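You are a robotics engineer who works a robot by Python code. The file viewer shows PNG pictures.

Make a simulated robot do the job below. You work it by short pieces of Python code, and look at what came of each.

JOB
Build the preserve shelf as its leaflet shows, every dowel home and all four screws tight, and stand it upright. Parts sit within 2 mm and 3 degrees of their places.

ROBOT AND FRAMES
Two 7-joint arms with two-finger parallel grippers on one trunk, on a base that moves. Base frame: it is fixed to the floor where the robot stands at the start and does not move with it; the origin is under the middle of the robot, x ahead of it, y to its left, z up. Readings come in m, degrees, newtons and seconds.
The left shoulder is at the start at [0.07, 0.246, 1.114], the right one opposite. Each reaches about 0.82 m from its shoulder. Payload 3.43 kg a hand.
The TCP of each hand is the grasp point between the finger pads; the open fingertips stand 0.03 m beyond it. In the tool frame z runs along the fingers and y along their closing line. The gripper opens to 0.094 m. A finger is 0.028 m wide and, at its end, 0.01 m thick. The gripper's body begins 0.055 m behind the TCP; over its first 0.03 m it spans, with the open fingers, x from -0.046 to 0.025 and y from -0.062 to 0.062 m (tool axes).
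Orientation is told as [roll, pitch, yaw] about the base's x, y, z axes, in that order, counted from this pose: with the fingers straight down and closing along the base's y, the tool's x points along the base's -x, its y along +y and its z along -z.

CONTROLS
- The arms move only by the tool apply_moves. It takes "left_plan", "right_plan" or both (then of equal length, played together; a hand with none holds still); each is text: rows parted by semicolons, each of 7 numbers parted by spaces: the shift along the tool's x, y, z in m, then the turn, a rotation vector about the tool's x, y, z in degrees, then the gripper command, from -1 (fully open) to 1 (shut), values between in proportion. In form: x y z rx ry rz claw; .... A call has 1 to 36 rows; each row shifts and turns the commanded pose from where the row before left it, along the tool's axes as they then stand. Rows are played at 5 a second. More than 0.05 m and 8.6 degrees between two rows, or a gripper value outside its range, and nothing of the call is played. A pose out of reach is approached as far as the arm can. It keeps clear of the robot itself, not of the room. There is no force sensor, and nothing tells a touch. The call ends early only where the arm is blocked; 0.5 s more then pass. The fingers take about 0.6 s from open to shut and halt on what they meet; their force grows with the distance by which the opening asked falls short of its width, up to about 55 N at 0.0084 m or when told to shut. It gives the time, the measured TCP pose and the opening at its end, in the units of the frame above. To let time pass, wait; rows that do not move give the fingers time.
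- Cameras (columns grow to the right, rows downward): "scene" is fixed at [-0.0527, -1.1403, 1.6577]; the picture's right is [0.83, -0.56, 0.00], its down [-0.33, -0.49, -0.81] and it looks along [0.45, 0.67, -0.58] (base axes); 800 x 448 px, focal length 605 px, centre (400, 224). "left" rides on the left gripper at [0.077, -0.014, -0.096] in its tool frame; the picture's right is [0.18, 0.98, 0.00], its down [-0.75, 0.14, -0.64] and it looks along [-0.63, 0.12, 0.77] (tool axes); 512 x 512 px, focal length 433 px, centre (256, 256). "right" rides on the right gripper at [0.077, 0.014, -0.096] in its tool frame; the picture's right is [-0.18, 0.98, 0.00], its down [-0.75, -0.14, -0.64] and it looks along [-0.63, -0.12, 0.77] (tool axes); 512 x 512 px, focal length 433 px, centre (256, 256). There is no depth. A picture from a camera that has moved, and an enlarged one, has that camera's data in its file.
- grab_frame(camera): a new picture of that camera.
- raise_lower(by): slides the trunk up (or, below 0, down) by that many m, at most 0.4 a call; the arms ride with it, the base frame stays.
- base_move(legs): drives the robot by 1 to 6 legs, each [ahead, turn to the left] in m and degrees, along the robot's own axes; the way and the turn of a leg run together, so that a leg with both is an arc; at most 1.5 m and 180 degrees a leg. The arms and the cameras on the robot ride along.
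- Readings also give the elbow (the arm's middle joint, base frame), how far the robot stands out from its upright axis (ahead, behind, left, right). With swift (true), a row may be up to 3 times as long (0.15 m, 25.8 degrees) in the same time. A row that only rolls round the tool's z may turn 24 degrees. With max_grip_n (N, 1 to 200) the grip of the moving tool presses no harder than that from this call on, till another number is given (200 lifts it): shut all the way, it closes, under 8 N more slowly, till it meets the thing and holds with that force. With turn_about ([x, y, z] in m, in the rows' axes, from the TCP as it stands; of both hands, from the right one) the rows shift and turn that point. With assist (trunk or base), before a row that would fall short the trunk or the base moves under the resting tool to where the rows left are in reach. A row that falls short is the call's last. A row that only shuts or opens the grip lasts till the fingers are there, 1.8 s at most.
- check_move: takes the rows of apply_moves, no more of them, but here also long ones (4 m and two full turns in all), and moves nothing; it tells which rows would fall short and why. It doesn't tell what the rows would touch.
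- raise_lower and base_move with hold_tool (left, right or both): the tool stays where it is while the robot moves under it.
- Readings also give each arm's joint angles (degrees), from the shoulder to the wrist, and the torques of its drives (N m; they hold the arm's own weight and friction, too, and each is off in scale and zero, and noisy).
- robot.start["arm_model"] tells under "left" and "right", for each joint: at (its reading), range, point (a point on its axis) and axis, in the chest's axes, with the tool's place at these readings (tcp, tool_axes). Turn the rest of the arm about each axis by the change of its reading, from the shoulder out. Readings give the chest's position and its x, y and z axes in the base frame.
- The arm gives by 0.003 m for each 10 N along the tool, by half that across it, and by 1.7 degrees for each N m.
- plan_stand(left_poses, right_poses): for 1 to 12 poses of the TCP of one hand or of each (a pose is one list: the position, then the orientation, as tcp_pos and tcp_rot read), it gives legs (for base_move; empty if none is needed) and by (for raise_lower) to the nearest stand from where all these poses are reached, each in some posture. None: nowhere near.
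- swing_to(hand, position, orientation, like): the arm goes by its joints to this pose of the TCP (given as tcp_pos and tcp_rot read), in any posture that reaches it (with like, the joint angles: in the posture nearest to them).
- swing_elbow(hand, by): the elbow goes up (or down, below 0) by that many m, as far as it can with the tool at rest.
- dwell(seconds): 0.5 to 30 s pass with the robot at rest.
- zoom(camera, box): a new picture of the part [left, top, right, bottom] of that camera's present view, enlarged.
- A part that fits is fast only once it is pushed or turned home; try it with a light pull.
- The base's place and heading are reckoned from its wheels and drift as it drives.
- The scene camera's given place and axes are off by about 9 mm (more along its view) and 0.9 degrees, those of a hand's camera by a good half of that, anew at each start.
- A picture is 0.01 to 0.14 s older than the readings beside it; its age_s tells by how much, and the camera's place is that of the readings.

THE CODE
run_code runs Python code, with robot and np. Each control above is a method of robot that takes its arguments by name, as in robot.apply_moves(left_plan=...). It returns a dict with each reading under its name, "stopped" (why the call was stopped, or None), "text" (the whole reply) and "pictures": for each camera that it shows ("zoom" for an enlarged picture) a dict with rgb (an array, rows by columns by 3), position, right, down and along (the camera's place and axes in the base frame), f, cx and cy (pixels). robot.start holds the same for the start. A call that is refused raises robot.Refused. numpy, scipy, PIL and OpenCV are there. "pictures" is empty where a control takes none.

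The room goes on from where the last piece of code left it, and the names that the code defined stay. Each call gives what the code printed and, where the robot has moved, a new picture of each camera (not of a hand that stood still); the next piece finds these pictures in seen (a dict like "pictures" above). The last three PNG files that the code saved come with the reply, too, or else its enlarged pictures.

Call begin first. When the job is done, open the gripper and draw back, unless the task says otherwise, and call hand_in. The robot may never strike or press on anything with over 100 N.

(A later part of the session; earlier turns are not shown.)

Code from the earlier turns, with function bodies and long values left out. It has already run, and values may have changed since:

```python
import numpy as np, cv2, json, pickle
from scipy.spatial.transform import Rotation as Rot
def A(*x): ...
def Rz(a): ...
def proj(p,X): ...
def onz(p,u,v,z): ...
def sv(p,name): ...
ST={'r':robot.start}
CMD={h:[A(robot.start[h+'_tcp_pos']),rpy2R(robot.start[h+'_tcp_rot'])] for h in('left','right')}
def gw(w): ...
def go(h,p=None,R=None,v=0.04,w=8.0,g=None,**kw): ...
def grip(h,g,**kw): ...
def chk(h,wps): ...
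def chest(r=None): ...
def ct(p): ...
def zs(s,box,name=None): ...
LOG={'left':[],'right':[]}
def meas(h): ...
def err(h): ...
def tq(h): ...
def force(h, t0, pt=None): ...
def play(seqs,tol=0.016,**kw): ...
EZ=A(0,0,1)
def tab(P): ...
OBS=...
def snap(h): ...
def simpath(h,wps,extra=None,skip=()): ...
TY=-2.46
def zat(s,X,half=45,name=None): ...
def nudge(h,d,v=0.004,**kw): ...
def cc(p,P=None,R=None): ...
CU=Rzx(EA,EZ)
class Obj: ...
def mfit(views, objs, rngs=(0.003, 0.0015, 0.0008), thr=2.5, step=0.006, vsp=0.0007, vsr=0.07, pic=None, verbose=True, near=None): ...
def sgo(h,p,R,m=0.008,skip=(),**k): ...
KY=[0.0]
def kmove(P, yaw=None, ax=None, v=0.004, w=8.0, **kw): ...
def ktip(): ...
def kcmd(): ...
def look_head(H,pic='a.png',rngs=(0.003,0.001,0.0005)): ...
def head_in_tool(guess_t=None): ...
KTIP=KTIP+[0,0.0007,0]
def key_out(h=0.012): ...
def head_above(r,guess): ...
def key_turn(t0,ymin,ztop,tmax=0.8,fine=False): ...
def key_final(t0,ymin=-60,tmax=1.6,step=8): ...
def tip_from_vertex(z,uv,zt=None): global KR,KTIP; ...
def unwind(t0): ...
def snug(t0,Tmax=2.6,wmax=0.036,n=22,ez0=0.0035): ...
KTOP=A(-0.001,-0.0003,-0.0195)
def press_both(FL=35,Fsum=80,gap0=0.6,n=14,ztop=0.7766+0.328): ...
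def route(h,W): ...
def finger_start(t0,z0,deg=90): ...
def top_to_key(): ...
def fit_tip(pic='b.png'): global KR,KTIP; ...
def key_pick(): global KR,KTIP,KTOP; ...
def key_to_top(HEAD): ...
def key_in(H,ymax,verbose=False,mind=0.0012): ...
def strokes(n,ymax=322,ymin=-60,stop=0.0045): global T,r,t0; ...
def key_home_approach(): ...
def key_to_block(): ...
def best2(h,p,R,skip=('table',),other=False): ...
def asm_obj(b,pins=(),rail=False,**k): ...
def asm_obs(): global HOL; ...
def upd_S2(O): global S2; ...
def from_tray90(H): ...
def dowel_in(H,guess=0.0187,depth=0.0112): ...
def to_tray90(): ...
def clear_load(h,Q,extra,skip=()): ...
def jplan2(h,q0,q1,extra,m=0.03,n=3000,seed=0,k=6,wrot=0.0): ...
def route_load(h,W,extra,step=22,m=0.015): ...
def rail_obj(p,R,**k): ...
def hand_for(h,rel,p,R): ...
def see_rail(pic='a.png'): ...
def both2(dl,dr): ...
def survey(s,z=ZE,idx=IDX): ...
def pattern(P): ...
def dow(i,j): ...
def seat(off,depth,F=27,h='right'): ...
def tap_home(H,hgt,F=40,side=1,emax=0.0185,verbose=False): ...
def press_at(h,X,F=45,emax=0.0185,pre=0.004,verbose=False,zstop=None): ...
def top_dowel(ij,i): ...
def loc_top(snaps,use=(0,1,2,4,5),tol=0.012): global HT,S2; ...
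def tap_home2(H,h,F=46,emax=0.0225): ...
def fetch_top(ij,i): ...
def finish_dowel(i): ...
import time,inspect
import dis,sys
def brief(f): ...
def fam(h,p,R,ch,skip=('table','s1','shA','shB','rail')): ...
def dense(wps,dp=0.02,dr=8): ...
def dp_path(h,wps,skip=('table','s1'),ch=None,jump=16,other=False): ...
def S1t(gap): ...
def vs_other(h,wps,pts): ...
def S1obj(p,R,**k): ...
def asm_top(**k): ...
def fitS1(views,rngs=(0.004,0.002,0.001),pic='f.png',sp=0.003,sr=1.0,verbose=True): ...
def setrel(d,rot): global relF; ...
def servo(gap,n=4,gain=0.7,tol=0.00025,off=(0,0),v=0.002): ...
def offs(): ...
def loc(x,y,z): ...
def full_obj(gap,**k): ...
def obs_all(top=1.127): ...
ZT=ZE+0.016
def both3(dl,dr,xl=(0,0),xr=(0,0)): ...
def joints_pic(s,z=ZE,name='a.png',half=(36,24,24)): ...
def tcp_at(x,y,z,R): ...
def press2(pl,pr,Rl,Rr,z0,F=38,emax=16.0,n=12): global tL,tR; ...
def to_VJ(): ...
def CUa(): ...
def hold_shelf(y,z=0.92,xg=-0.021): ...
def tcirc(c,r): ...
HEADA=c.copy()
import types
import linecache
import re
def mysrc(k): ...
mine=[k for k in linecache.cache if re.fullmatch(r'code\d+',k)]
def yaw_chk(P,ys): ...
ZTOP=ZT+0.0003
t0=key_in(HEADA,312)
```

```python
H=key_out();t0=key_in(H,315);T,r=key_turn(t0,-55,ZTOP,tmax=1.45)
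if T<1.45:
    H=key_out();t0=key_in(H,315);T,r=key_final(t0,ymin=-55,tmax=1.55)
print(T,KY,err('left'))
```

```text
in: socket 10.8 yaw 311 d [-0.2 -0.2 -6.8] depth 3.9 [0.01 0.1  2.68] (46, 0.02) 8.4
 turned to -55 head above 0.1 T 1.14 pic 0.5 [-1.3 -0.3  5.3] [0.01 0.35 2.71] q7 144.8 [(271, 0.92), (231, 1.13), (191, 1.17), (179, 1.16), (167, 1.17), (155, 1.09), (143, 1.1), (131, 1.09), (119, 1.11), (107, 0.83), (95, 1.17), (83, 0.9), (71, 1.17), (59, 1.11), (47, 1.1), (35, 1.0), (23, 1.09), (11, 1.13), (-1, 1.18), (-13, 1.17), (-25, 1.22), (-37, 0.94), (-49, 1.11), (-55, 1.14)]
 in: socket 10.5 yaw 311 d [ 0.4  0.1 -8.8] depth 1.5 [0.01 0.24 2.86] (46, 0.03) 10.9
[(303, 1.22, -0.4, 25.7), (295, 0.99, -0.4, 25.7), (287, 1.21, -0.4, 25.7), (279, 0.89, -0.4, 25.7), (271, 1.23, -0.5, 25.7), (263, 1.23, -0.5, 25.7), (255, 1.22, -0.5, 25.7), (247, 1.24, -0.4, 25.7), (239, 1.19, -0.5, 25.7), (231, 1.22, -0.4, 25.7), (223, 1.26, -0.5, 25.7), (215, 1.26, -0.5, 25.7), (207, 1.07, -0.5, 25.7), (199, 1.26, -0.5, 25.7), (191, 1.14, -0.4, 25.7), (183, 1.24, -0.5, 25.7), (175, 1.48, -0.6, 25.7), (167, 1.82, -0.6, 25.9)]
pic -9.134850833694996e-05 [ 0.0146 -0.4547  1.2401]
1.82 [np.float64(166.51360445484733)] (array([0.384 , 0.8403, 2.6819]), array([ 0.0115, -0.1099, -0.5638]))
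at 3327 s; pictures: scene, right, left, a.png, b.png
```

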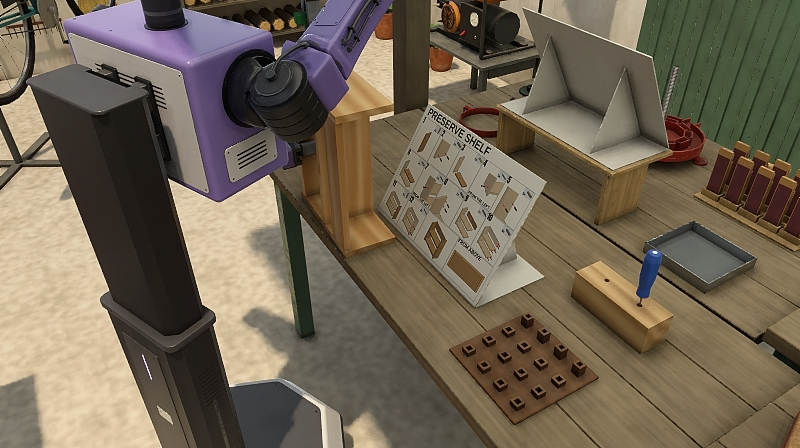

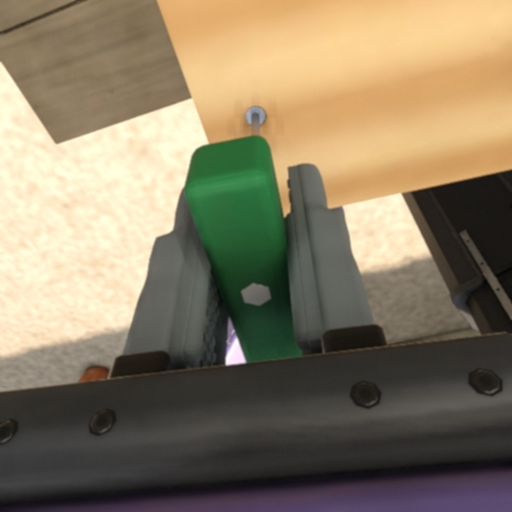

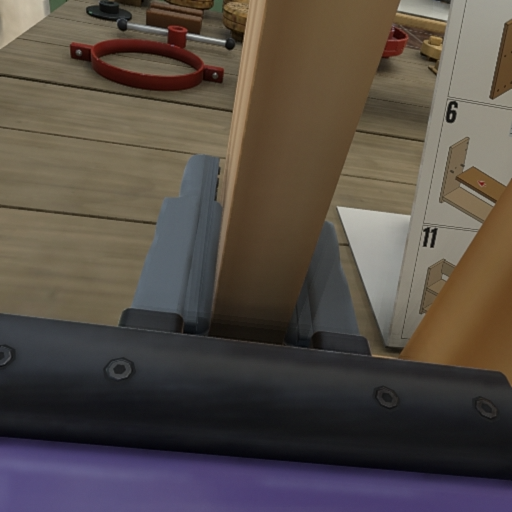

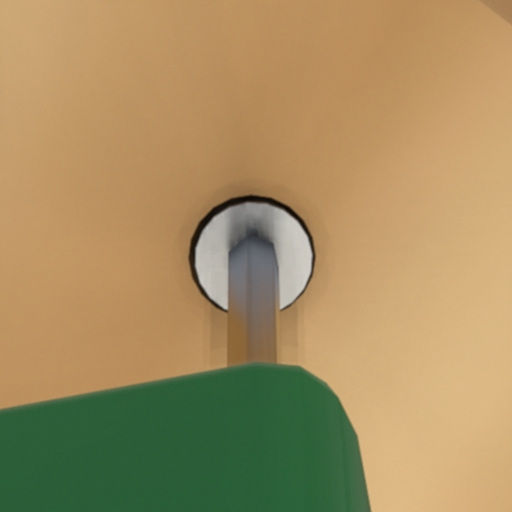

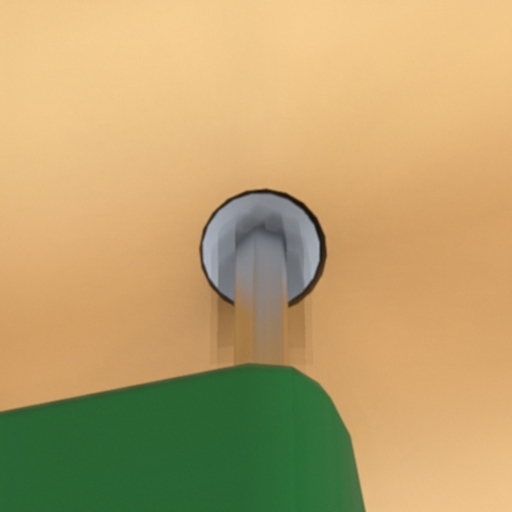

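```python
snug(t0,2.6,n=30)
r=head_in_tool();print(head_above(r,0.0),r[0]*1000);sv(r[3],'b.png')
```

```text
163.5 2.0 [-0.  -0.1 -0.7] 0.026 0.0202 [-1.   0.8  6.6]
160.5 2.2 [ 0.  -0.1 -0.9] 0.0256 0.0202 [-1.3  0.5  5.3]
157.5 1.9 [ 0.  -0.2 -1.1] 0.0264 0.0203 [-1.5  0.8  5.1]
154.5 2.09 [ 0.  -0.  -1.2] 0.0267 0.0202 [-2.8  1.6  3.2]
151.5 2.2 [-0.  -0.1 -1.3] 0.0269 0.0203 [-2.1  1.8  1.9]
148.5 2.09 [-0.  -0.1 -1.5] 0.0276 0.0203 [-1.7  1.8  2.4]
145.5 2.35 [-0.  -0.1 -1.7] 0.0281 0.0203 [-1.2  1.1  1.9]
142.5 2.46 [ 0.  -0.1 -2. ] 0.0286 0.0203 [-2.4  0.8  1.1]
139.5 2.38 [-0.  -0.1 -2. ] 0.0294 0.0203 [-2.2  0.2  1.3]
136.5 2.61 [-0.  -0.  -2.2] 0.0294 0.0203 [-2.1  1.   0.8]
133.5 2.72 [ 0.  -0.  -2.4] 0.0297 0.0203 [-1.8  1.6  1.6]
-5.353180307498876e-05 [0.0146 0.1903 2.4867]
at 3337 s; pictures: scene, right, left, b.png
```

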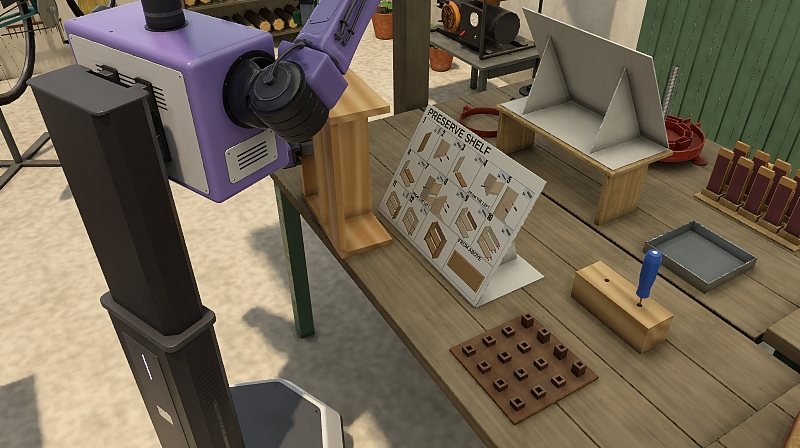

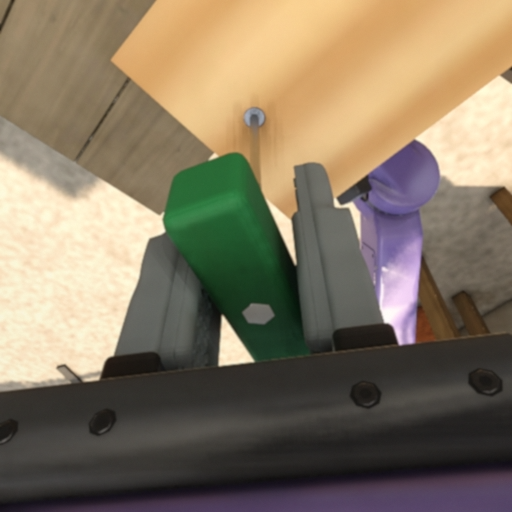

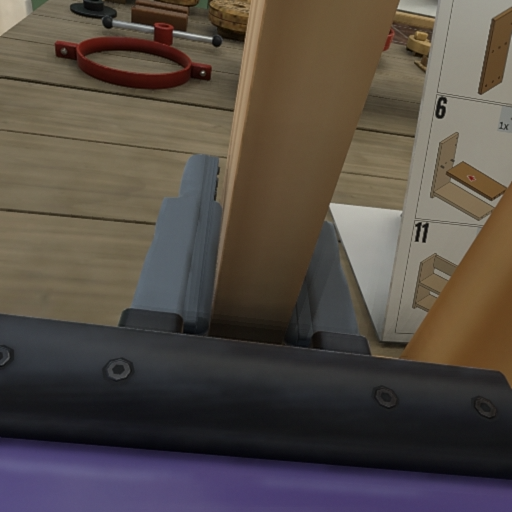

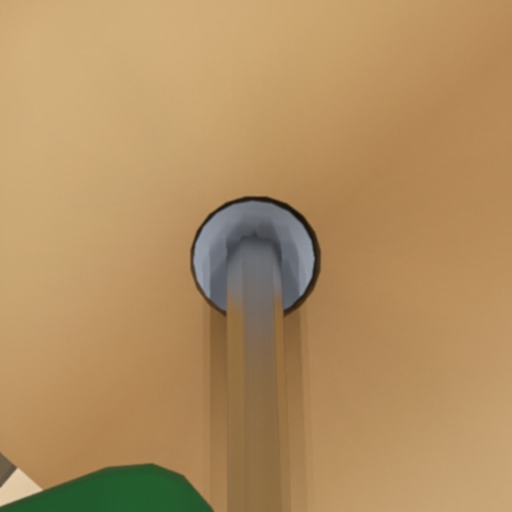

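```python
unwind(t0)
H=key_out(0.02)
c,a,q,d,nm,z=look_head(H,'a.png');print('socket',a,c,nm,err('left'))
s=snap('right');z=zat(s,c,22,'b.png')
fit_tip('c.png')
```

```text
unwound at 151.5 0.02 0.0255
socket 33.824098407941136 [0.5352 0.114  1.1121] (41, 0.16) (array([-0.5927, -1.0406,  2.7019]), array([-0.0614, -0.1242, -1.0115]))
tip [  0.1508  -1.8433 114.5842] 13 0.87
at 3345 s; pictures: scene, right, left, a.png, b.png, c.png
```

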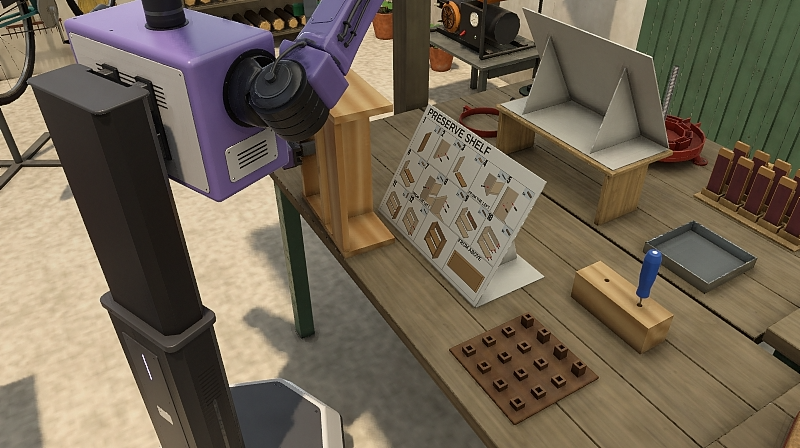

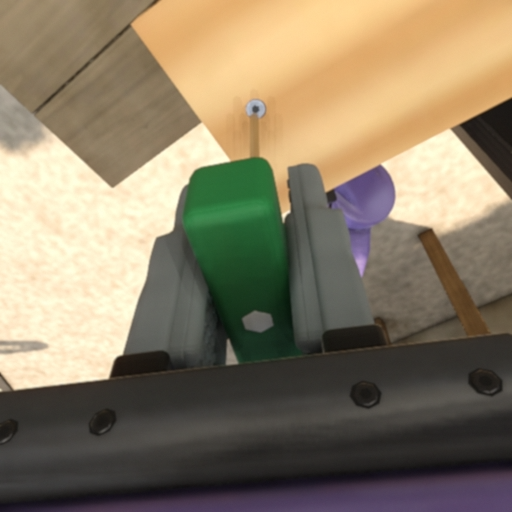

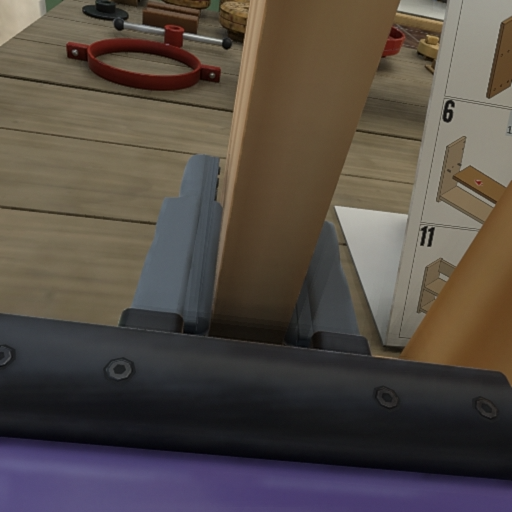

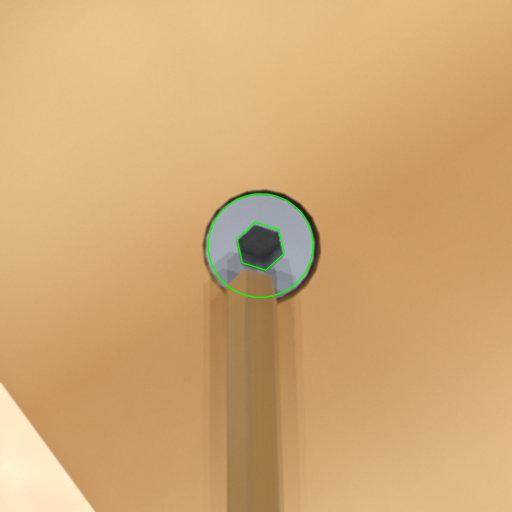

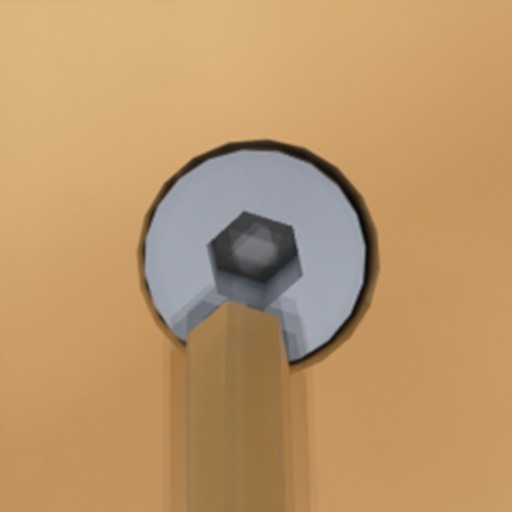

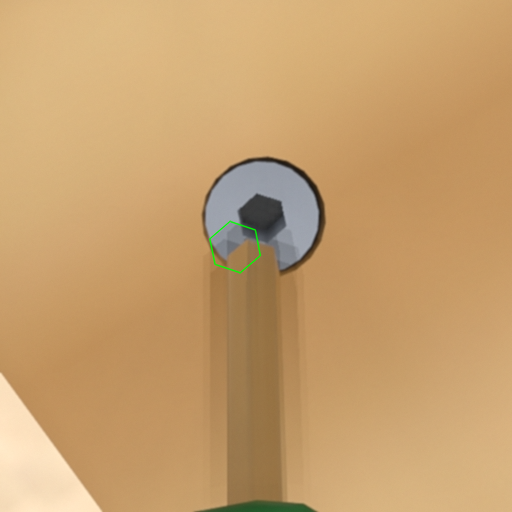

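```python
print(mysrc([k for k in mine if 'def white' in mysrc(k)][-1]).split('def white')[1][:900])
nudge('right',[0,0,0.04],v=0.01)
s=snap('right');c0=ct(s)
u=proj(c0,KTOP+[0,0,-0.0085]);z=zs(s,[u[0]-45,u[1]-45,u[0]+45,u[1]+45],'a.png')
print(u)
u=proj(c0,KTIP);z2=zs(s,[u[0]-43,u[1]-43,u[0]+43,u[1]+43],'b.png')
```

```text
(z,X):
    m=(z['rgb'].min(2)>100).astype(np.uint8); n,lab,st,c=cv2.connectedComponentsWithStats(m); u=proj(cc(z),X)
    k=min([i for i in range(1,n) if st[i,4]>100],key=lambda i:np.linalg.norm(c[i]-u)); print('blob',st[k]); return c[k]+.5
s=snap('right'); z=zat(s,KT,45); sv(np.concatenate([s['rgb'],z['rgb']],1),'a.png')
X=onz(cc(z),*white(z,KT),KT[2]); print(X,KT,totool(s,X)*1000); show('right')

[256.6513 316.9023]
at 3346 s; pictures: scene, right, left, a.png, b.png
```

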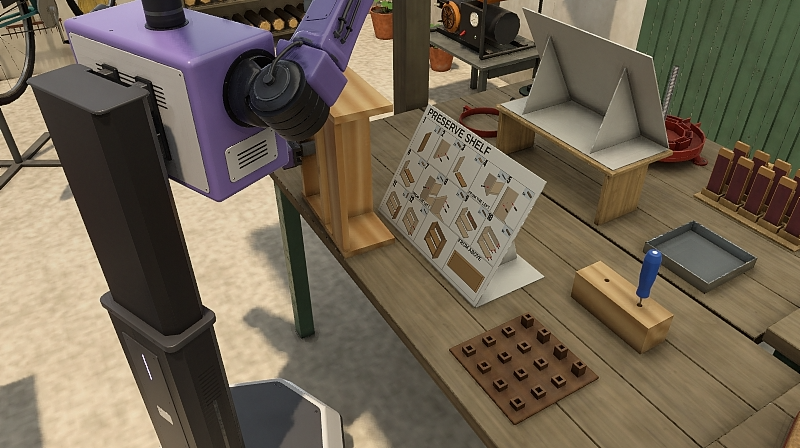

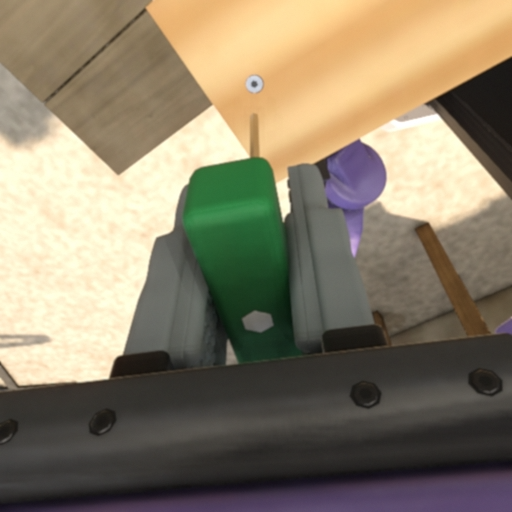

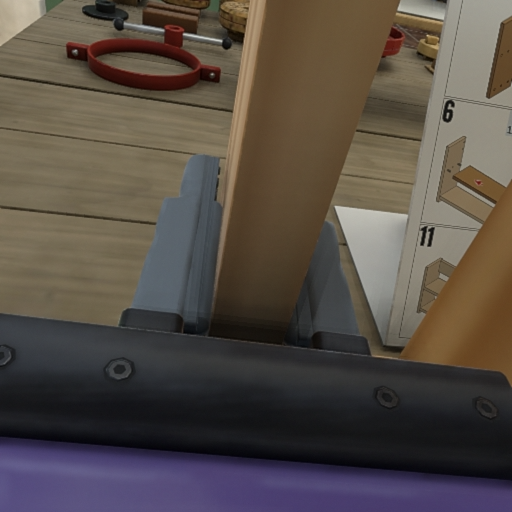

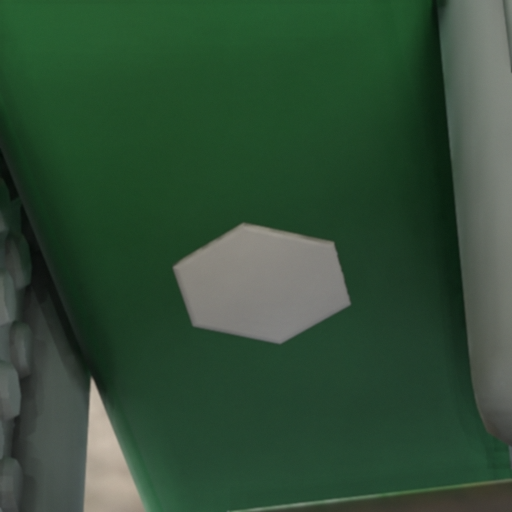

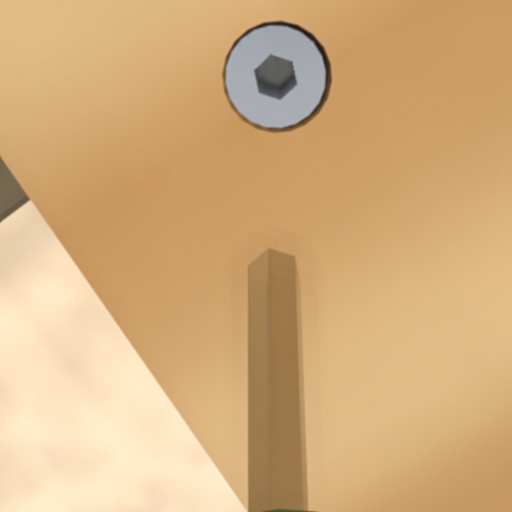

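```python
cam=ct(z)
def ray(cam,u,v): return cam['along']+cam['right']*(u-cam['cx'])/cam['f']+cam['down']*(v-cam['cy'])/cam['f']
dep0=(KTOP-cam['position'])@cam['along']
m=(z['rgb'].min(2)>85).astype(np.uint8);n,lab,st,c_=cv2.connectedComponentsWithStats(m);k=lab[283,262];print(st[k],c_[k],dep0)
Tn=cam['position']+ray(cam,*(c_[k]+.5))*dep0*166/st[k][2];print(Tn*1000)
Tz=onz(cam,*(c_[k]+.5),KTOP[2]-0.0085);print(Tz*1000)
KTOP=(Tn+Tz)/2
tip_from_vertex(z2,(269,248),KTOP[2]+0.1302)
fit_tip('c.png');print(KTOP*1000,KTIP*1000)
```

```text
[  173   223   177   121 15088] [261.9765 283.1772] 0.12287053923756162
[ -0.1655   0.2845 -25.8184]
Traceback (most recent call last):
  File "code329", line 6, in <module>
    Tz=onz(cam,*(c_[k]+.5),KTOP[2]-0.0085);print(Tz*1000)
ValueError: too many values to unpack (expected 2)
at 3346 s; pictures: none, as the robot has not moved
```

```python
import ast
mine=sorted([k for k in linecache.cache if re.fullmatch(r'code\d+',k)],key=lambda k:int(k[4:]))
olddef={};newnames=set()
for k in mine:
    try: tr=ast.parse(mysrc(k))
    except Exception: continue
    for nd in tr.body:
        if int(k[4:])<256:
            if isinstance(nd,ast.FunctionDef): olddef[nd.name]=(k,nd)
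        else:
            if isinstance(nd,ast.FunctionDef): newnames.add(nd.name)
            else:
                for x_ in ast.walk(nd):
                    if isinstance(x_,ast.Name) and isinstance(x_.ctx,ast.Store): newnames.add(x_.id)
print('redefined functions',newnames&set(olddef))
def gl(co):
    s_={i.argval for i in dis.get_instructions(co) if i.opname=='LOAD_GLOBAL'}
    for c_ in co.co_consts:
        if hasattr(c_,'co_code'): s_|=gl(c_)
    return s_
for nm in olddef:
    f_=globals().get(nm)
    if isinstance(f_,types.FunctionType):
        x_=gl(f_.__code__)&newnames-{'S2','S1','HOL','HT','np','KT','KH','ZTOP','KTOP'}
        if x_: print(nm,x_)
print(ast.unparse(olddef['ray'][1]))
```

```text
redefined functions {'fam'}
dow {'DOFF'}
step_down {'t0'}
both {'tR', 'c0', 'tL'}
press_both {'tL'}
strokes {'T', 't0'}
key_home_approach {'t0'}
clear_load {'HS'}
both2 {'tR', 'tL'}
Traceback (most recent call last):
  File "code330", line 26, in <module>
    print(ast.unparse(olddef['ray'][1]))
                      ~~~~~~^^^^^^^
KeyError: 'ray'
at 3346 s; pictures: none, as the robot has not moved
```

```python
print(brief(onz));print(onz.__code__.co_filename)
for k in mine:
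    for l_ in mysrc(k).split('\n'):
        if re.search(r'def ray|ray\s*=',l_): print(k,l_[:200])
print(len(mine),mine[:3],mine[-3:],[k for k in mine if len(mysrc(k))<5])
```

```text
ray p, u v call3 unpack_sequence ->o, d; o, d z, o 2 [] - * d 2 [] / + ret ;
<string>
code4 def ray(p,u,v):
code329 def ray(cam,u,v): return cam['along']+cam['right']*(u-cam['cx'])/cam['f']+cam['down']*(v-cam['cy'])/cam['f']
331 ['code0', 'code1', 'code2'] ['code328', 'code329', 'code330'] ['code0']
at 3346 s; pictures: none, as the robot has not moved
```

```python
src4=mysrc('code4');i0=src4.index('def ray(p,u,v):');blk=src4[i0:];blk=blk[:blk.index('\ndef ',5)];print(blk)
exec(blk,globals())
oldnames=set()
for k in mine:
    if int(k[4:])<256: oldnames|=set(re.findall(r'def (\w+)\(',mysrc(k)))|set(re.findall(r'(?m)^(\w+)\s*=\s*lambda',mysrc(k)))
print(newnames&oldnames)
for nm,f_ in list(globals().items()):
    if isinstance(f_,types.FunctionType) and f_.__code__.co_filename=='<string>':
        x_=gl(f_.__code__)&newnames-{'S2','S1','HOL','HT','np','KT','KH','ZTOP','KTOP'}
        if x_: print(nm,x_)
cam=ct(z)
lab_=lab[283,262]
Tz=onz(cam,262.5,283.7,KTOP[2]-0.0085);print(Tz*1000,Tn*1000)
KTOP=(Tn+Tz)/2
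tip_from_vertex(z2,(269,248),KTOP[2]+0.1302)
fit_tip('c.png');print(KTOP*1000,KTIP*1000)
```

```text
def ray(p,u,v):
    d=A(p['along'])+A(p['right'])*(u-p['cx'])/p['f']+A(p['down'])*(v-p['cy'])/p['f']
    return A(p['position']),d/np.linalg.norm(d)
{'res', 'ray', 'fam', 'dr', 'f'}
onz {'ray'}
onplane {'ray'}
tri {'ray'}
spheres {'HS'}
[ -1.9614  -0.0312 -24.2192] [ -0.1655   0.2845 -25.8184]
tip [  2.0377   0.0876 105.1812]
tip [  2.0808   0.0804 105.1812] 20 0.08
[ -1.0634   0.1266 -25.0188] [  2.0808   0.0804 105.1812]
at 3346 s; pictures: c.png
```

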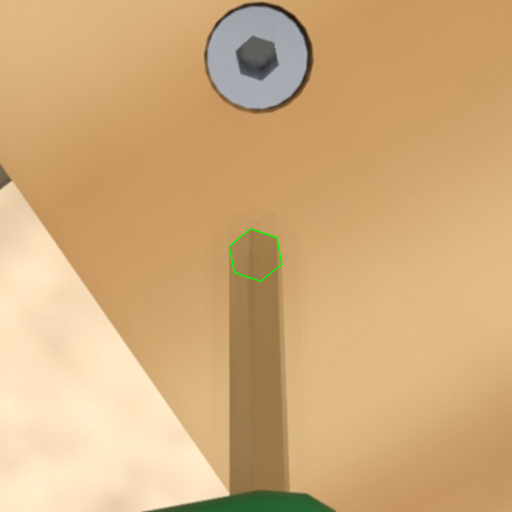

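```python
KTOP=A(-0.0016,0.0001,-0.0243);tip_from_vertex(z2,(269,248),0.1059);fit_tip(None) if False else None
OBS.pop('scA')
pm,Rm=meas('left');go('left',pm,Rm,v=0.003);grip('left',gw(0.028));grip('left',gw(0.05))
go('left',pm-Rm[:,2]*0.10,Rm,v=0.02)
grip('left',-1)
yawL=np.degrees(np.arctan2(Rm[1,2],Rm[0,2]));print(yawL)
sr_=snap('right');hA=onz(cc(sr_),254.5,84.5,ZT);print(hA)
S2=A(*(hA-Rz(yawL)@A(0,0.122,0))[:2],0.7766,yawL);obs_all(1.122)
sl=snap('left')
O=mfit([[sl],[sr_]],[full_obj(0.0,sp=[0.003,0.003,0.001],sr=[0.1,0.1,0.7])],rngs=(0.004,0.002,0.001),pic='f.png')
upd_S2(O[0]);obs_all(1.122)
HSB=loc(0,-0.018,ZT);t=tab(HSB);OBS['scB']=(A(t[0]-0.006,t[1]-0.006,1.12),A(t[0]+0.006,t[1]+0.006,1.152))
W_=[(loc(-0.125,0.122,0.89),CUa()),(loc(-0.12,-0.018,0.89),CUa())]
print(simpath('left',W_),chk('left',W_+[(loc(-0.021,-0.018,0.89),CUa()),(loc(-0.021,-0.018,0.94),CUa())]))
```

```text
tip [  1.7557   0.0343 105.9   ]
-6.008387981300784
[0.5386 0.1145 1.1206]
 fit: [(0, 0, 0, 117, 78), (1, 0, 0, 37, 81)]
  obj 0 d [-2.47 -1.13 -0.09  0.05  0.01 -0.27] sd [0.63 0.56 0.56 0.06 0.09 0.08]
S2 [ 0.5233 -0.008   0.7766 -6.2777]
{'leaflet': 0.2, 'table': 0.094, 'tray': 0.436, 'tools': 0.575, 'post': 0.533, 'riser': 0.58, 'bench': 0.865, 'shA': 0.022, 'shB': 0.021, 'rail': 0.015, 's1': 0.148, 'scB': 0.227, 'chest': 0.071, 'col': 0.105, 'other': 0.295} every row is in reach
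at 3350 s; pictures: scene, left, f.png
```

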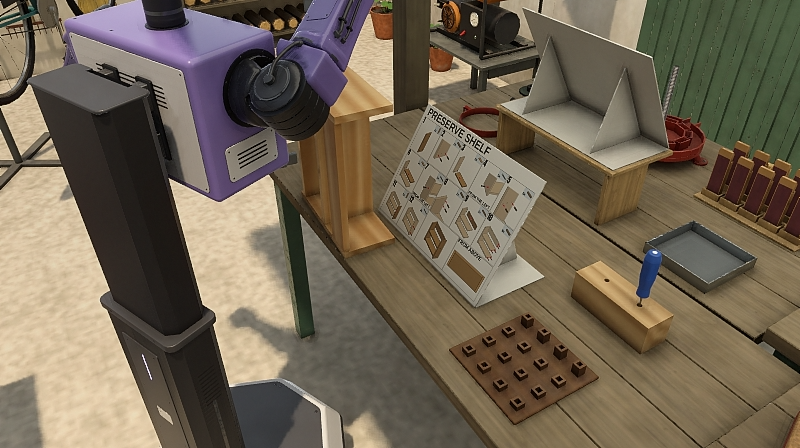

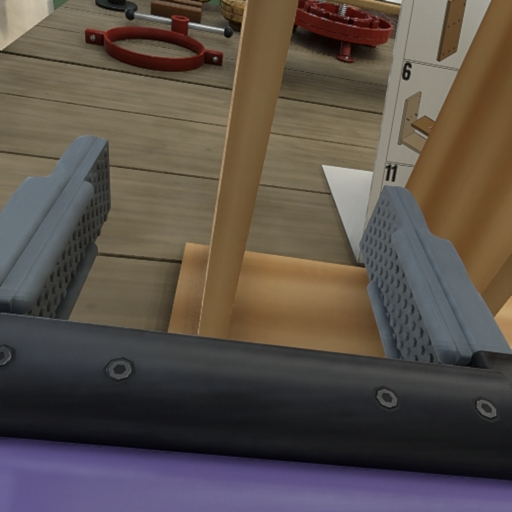

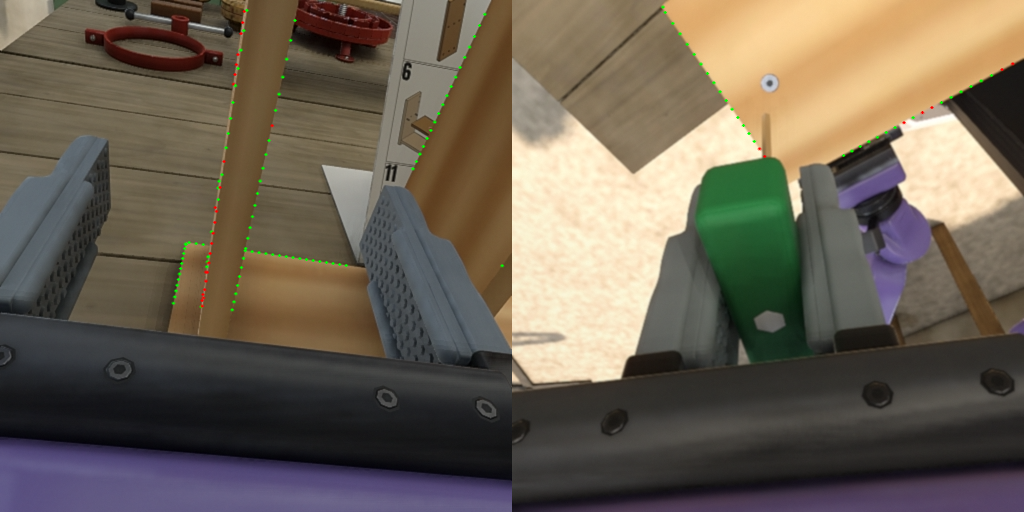

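```python
for w in W_: sgo('left',*w)
print(ST['r']['left_joint angles'])
s=snap('left')
O=mfit([[s]],[full_obj(0.0,sp=[0.002,0.003,0.0005],sr=[0.05,0.05,0.3])],rngs=(0.004,0.002,0.001),pic='f.png',vsp=0.0001,vsr=0.02)
pa,Ra=O[0];yawB=Rot.from_matrix(Ra).as_euler('xyz',degrees=True)[2]
PB=pa+Ra@A(-0.021,-0.018,0);PB[2]=0.89;RB=Rz(yawB-TY)@CU
print(PB,yawB,loc(-0.021,-0.018,0.89))
grip('left',gw(0.045))
go('left',PB-RB[:,2]*0.085,RB,v=0.01)
go('left',PB-RB[:,2]*0.02,RB,v=0.015)
print(simpath('left',[(PB+EZ*0.05,RB)]))
```

```text
[7.3, 37.9, 90.4, 111.4, 109.1, -73.0, -51.1]
 fit: [(0, 0, 0, 173, 87)]
  obj 0 d [-0.57 -0.61 -0.71 -0.02  0.02 -0.1 ] sd [0.2  0.13 0.22 0.03 0.05 0.05]
[ 0.4999 -0.0241  0.89  ] -6.378724992228861 [ 0.5005 -0.0236  0.89  ]
{'leaflet': 0.141, 'table': 0.081, 'tray': 0.43, 'tools': 0.531, 'post': 0.558, 'riser': 0.49, 'bench': 0.857, 'shA': 0.055, 'shB': -0.012, 'rail': -0.009, 's1': 0.057, 'scB': 0.117, 'chest': 0.08, 'col': 0.178, 'other': 0.238}
at 3355 s; pictures: scene, left, f.png
```

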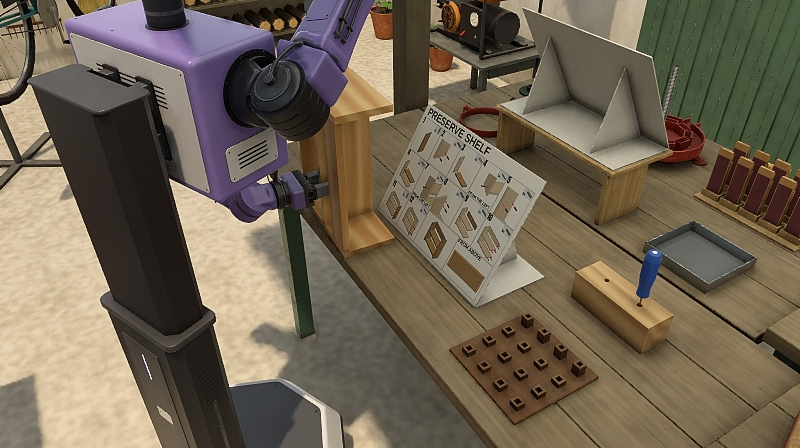

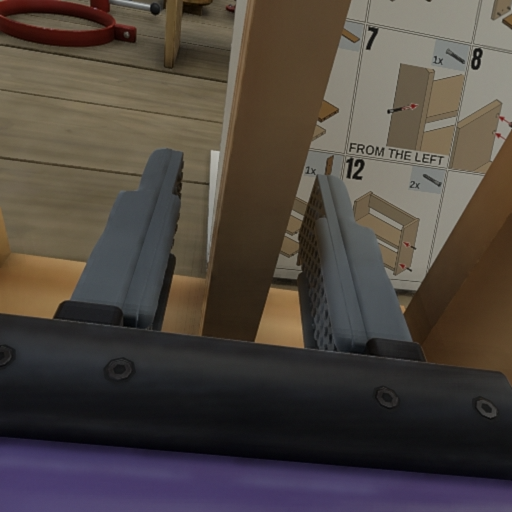

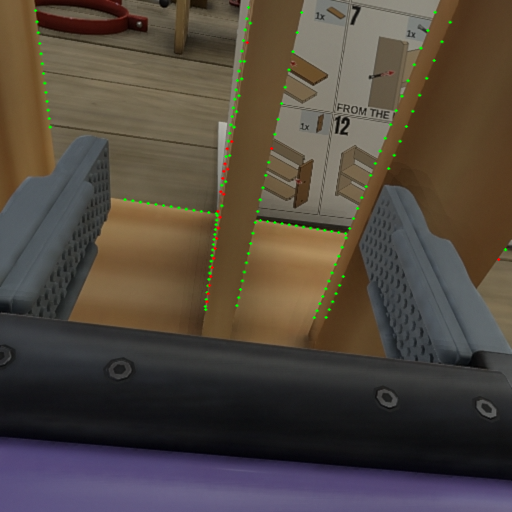

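```python
PB=PB-RB[:,2]*0.002;PB[2]=0.9405
go('left',PB-RB[:,2]*0.018,RB,v=0.015)
t0=tq('left')
go('left',PB,RB,v=0.006)
for k in range(2):
    e=meas('left')[0]-PB
    if abs(e@RB[:,1])<0.0004: break
    nudge('left',-0.7*(e@RB[:,1])*RB[:,1])
print(force('left',t0),err('left'))
grip('left',gw(0.028),max_grip_n=200);grip('left',gw(0.021));grip('left',1)
print(ST['r']['left_width'],force('left',t0),err('left'),ST['r']['left_joint angles'])
HEADB=HSB+[0,0,0.030]
P=kcmd();print(P)
kmove(A(P[0],P[1],1.19),v=0.01)
kmove(A(HEADB[0],HEADB[1],1.19),180,v=0.015)
kmove(HEADB+[0,0,0.022],v=0.006)
c,a,q,d,nm,z=look_head(HEADB,'a.png',rngs=(0.005,0.0015,0.0006));print(c,a,d*1000,nm,ST['r']['right_joint angles'])
print(yaw_chk(c+[0,0,0.017],[240,315]),yaw_chk(c+[0,0,0.017],[100,20,-55]))
```

```text
(array([-1.7,  0.3,  1.5]), array([0.07, 0.36, 0.22])) (array([-0.4046,  0.0288,  2.3934]), array([ 0.0081, -0.0684, -0.1238]))
0.0203 (array([-1. ,  1.1, -0.1]), array([-0.17, -0.51,  0.2 ])) (array([-0.3444,  0.1729,  1.9748]), array([-0.0342, -0.122 , -0.0846])) [16.2, 30.7, 96.8, 112.1, 122.5, -64.0, -64.9]
[0.5393 0.1122 1.1808]
[ 0.5223 -0.0273  1.1506] 4.034588409506122 [  1.5073  -2.1007 -15.5375] (48, 0.03) [125.4, 30.0, 85.8, 103.5, -15.6, -118.1, -45.0]
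every row is in reach every row is in reach
at 3364 s; pictures: scene, right, left, a.png
```

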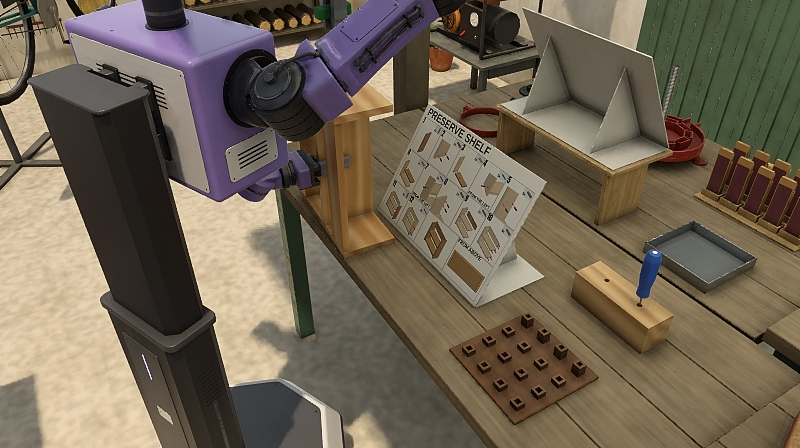

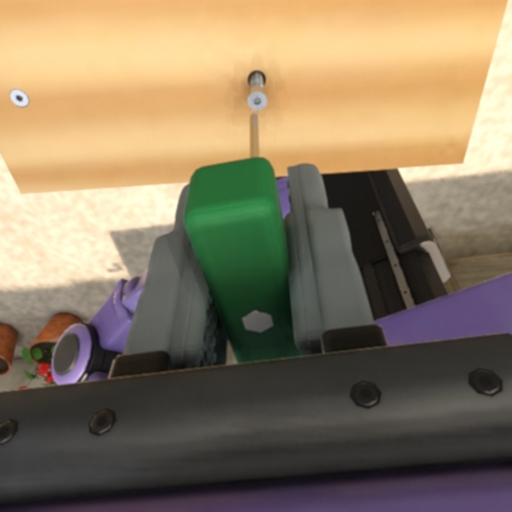

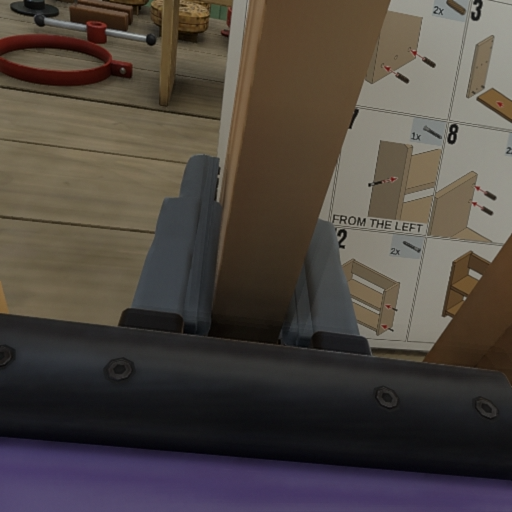

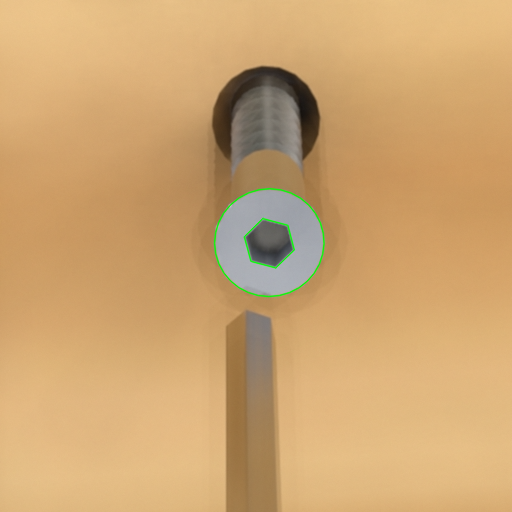

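```python
print(err('right'),ktip(),kcmd(),chest()[0],KTIP,err('left'))
print(brief(play)[:2500])
```

```text
(array([-0.3752,  0.5869, -6.4568]), array([ 0.0267,  0.1174, -0.153 ])) [ 0.5208 -0.0252  1.1661] [ 0.5214 -0.0259  1.1726] [ 0.1324 -0.1173  1.2587] [0.0018 0.     0.1059] (array([-0.4448,  0.0157,  2.1746]), array([-0.0733, -0.0682, -0.0593]))
max {ret ; ; .0 get_iter for_iter:to L2 ->s; len s call1 yield_value ; jump_backward:to L1 end_for ; ret None; call3 reraise} make_function seqs .values|self call0 get_iter call0 call1 ->n; seqs get_iter for_iter:to L2 ->h; list seqs, h [] call1 seqs, h [] -1 [] L1 n len seqs, h [] call1 - * + seqs, h =[]; jump_backward:to L1 end_for ; None ->r; range 0 n 36 call3 get_iter for_iter:to L14 ->i; seqs .items|self call0 get_iter h s swap build_map swap get_iter for_iter:to L5 unpack_sequence ->h, s; h '_plan' + '; ' .join|self rows CMD h [] 0 [] CMD h [] 1 [] s, i i 36 + binary_slice call3 call1 map_add jump_backward:to L4 end_for ; ->a; ->h; ->s; upd robot .apply_moves () build_map a dict_merge kw dict_merge call1 call1 ->r; r 'text' [] .split|self '\n' call1 get_iter l swap L0 swap get_iter for_iter:to L8 ->l; 'out of reach' l contains_op jif_true:to L7 'short' l contains_op jif_true:to L7 'block' l contains_op jif_true:to L7 jump_backward:to L6 l list_append jump_backward:to L6 end_for ; ->short; ->l; bool r .get|self 'stopped' call1 call1 copy to_bool jif_true:to L9 ; bool short call1 ->bad; seqs .items|self call0 get_iter for_iter:to L12 unpack_sequence ->h, s; s, i i 36 + binary_slice -1 [] ->e, e; 0 [] .copy|self call0 e 1 [] .copy|self call0 L2 CMD h =[]; e 2 [] GR h =[]; pose h call1 unpack_sequence ->p, R; np .degrees|self np .linalg .norm|self Rot .from_matrix|self R .T e 1 [] @ call1 .as_rotvec|self call0 call1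 call1 ->ea; np .linalg .norm|self p, e 0 [] - call1 tol compare_op:bool(>) jif_true:to L11 ea 6 compare_op:bool(>) jif_true:to L11 jump_backward:to L10 print 'OFF' h, p e 0 [] - round ea 2 call2 call4 ; True ->bad; jump_backward:to L10 end_for ; bad to_bool jif_true:to L13 jump_backward:to L3 print short call1 ; show call0 ; RuntimeError 'move fell short or is off' call1 raise_varargs end_for ; r ret ; swap ; swap ->s; ->h; reraise swap ; swap ->l; reraise
at 3364 s; pictures: none, as the robot has not moved
```

```python
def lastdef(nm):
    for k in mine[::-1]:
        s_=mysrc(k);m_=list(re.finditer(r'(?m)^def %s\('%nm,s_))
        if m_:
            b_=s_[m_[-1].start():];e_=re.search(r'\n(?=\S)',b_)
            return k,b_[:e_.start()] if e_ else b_
for nm in ('rows','fgo','fgow','logp','go','resync','sync'):
    x_=lastdef(nm)
    if x_: print(x_[0]);print(x_[1])
print(LOG['right'][-6:] if len(LOG['right']) else LOG)
```

```text
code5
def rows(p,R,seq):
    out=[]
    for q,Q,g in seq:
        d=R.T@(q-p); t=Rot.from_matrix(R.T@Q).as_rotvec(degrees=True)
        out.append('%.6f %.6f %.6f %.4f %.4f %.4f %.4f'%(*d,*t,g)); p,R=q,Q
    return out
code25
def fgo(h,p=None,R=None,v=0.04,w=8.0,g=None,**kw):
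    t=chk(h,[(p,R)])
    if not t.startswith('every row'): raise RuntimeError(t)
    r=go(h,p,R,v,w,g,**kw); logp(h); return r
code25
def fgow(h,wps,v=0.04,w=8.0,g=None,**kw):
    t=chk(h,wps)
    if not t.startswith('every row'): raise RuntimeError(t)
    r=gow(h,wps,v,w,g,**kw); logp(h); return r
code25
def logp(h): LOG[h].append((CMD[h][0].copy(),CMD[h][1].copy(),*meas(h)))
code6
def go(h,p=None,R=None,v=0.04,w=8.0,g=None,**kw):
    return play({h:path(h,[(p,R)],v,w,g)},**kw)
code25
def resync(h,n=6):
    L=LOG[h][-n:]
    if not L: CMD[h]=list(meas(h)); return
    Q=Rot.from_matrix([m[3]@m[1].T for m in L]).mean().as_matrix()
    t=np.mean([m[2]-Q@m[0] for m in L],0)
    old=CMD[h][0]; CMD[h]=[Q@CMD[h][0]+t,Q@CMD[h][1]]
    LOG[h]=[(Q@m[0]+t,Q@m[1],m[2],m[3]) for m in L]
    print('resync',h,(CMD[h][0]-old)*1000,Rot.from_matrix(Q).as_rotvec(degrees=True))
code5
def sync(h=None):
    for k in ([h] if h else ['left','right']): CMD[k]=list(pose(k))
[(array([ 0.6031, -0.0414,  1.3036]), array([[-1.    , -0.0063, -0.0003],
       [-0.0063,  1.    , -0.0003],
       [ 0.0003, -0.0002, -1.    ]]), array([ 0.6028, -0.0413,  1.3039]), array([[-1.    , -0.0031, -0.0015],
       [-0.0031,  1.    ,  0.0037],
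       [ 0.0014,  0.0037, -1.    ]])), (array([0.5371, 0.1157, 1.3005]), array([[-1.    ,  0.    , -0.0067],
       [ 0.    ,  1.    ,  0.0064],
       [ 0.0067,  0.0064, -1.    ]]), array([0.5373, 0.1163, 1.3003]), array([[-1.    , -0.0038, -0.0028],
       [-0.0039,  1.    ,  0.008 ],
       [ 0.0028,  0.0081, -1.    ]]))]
at 3364 s; pictures: none, as the robot has not moved
```

```python
CMD['right'][0]=CMD['right'][0]+A(0,0,-0.0064)
E_=[]
for dz in (0.004,-0.002,0.003,-0.002):
    kmove(kcmd()+[0,0,dz],v=0.003);E_.append(err('right')[0])
print(np.array(E_).round(1))
HEADB=c.copy();ZTOP=ZT
t0=key_in(HEADB,315)
T,r=key_turn(t0,-55,ZTOP,tmax=1.4);print(force('right',t0)[0])
H=key_out();print('free err',err('right'))
```

```text
[[-0.3  1.   0.2]
 [ 0.1  1.5 -0.2]
 [-0.4  0.7 -0.1]
 [-1.1  0.6  0.7]]
 in: socket 4.3 yaw 304 d [ 0.2 -0.2 -9.1] depth 2.2 [-0.05  0.02  2.64] (44, 0.02) 13.2
 turned to -55 head above 27.3 T 0.29 pic None [-0.9  1.1  5.8] [-0.05  0.03  2.46] q7 151.3 
[-23.1 -10.1   4.8]
free err (array([-1.0381,  0.952 ,  2.2536]), array([ 0.0469, -0.0821, -0.2693]))
at 3388 s; pictures: scene, right, a.png, b.png
```

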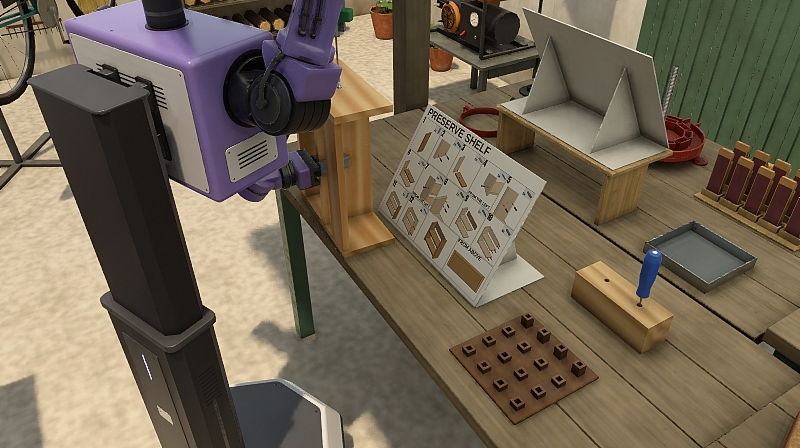

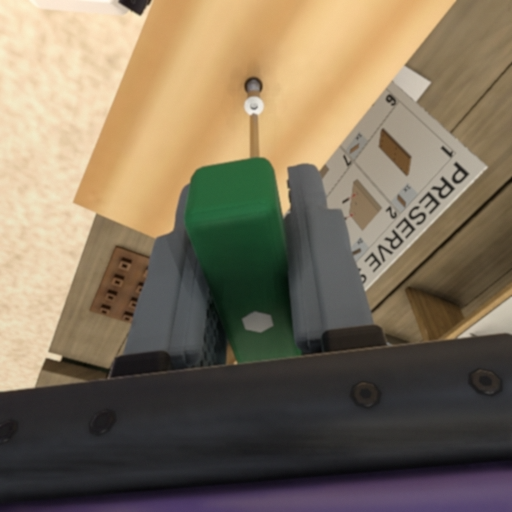

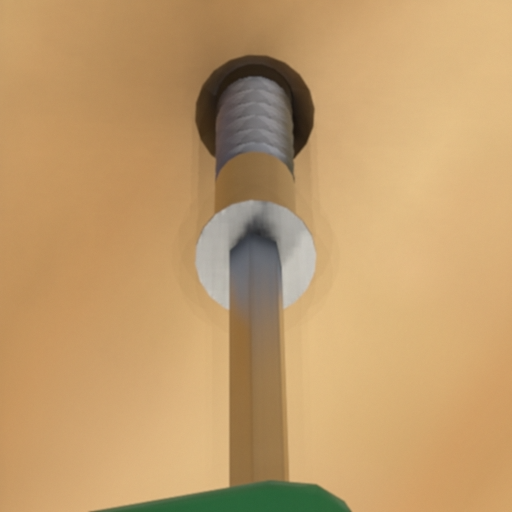

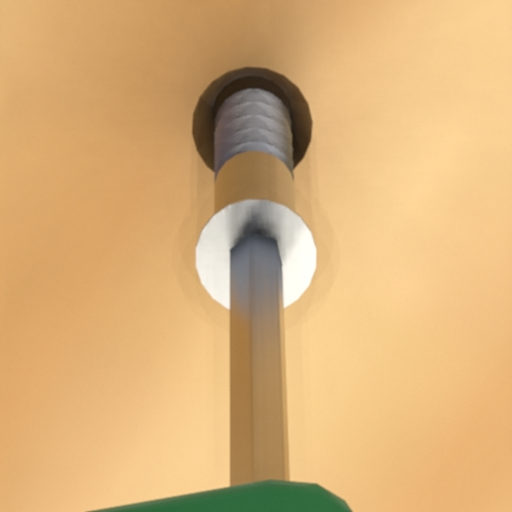

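```python
def trimz():
    e_=err('right')[0];CMD['right'][0]=CMD['right'][0]+A(0,0,0.0007*e_[2]);print('  free err',e_.round(1),'chest',chest()[0][2].round(4))
def strokes2(n,H,stop=0.0045):
    global t0,T
    for k in range(n):
        trimz()
        t0=key_in(H,315)
        T,r=key_turn(t0,-55,ZTOP,tmax=1.45)
        if T>1.45: print('TORQUE');return None
        H=key_out()
        if H[2]-ZTOP<stop: break
    return H
H=strokes2(4,H)
```

```text
free err [-1.   1.   2.3] chest 1.2599
 in: socket 9.2 yaw 309 d [-0.  -0.4 -8.6] depth 3.0 [-0.05  0.02  2.4 ] (48, 0.02) 10.5
 turned to -55 head above 24.7 T 0.42 pic None [-1.3  1.   5.7] [-0.05 -0.01  2.4 ] q7 149.7 
  free err [-0.6  0.9  0.5] chest 1.2587
 in: socket 9.1 yaw 309 d [ 0.3 -0.  -8.3] depth 3.0 [-0.05 -0.01  2.36] (48, 0.02) 10.2
 turned to -55 head above 22.0 T 0.47 pic None [-0.9  0.7  5.9] [-0.05 -0.01  2.39] q7 149.2 
  free err [-0.9  0.9 -0.8] chest 1.2587
 in: socket 9.3 yaw 309 d [ 0.2 -0.1 -8. ] depth 3.1 [-0.05  0.    2.33] (48, 0.02) 11.2
 turned to -55 head above 18.3 T 0.54 pic None [-0.7  0.1  5.2] [-0.05  0.01  2.4 ] q7 146.5 
  free err [-1.1  1.1 -0.6] chest 1.26
 in: socket 8.9 yaw 309 d [ 0.3  0.2 -8.8] depth -0.5 [-0.05 -0.98  2.59] (42, 0.08) 18.8
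Traceback (most recent call last):
  File "code339", line 13, in <module>
    H=strokes2(4,H)
  File "code339", line 7, in strokes2
    t0=key_in(H,315)
  File "code212", line 13, in key_in
    if abs(r[0][1])>0.0008 or r[0][2]<mind: raise RuntimeError('not seated')
                                            ^^^^^^^^^^^^^^^^^^^^^^^^^^^^^^^^
RuntimeError: not seated
at 3489 s; pictures: scene, right, left, b.png, a.png
```

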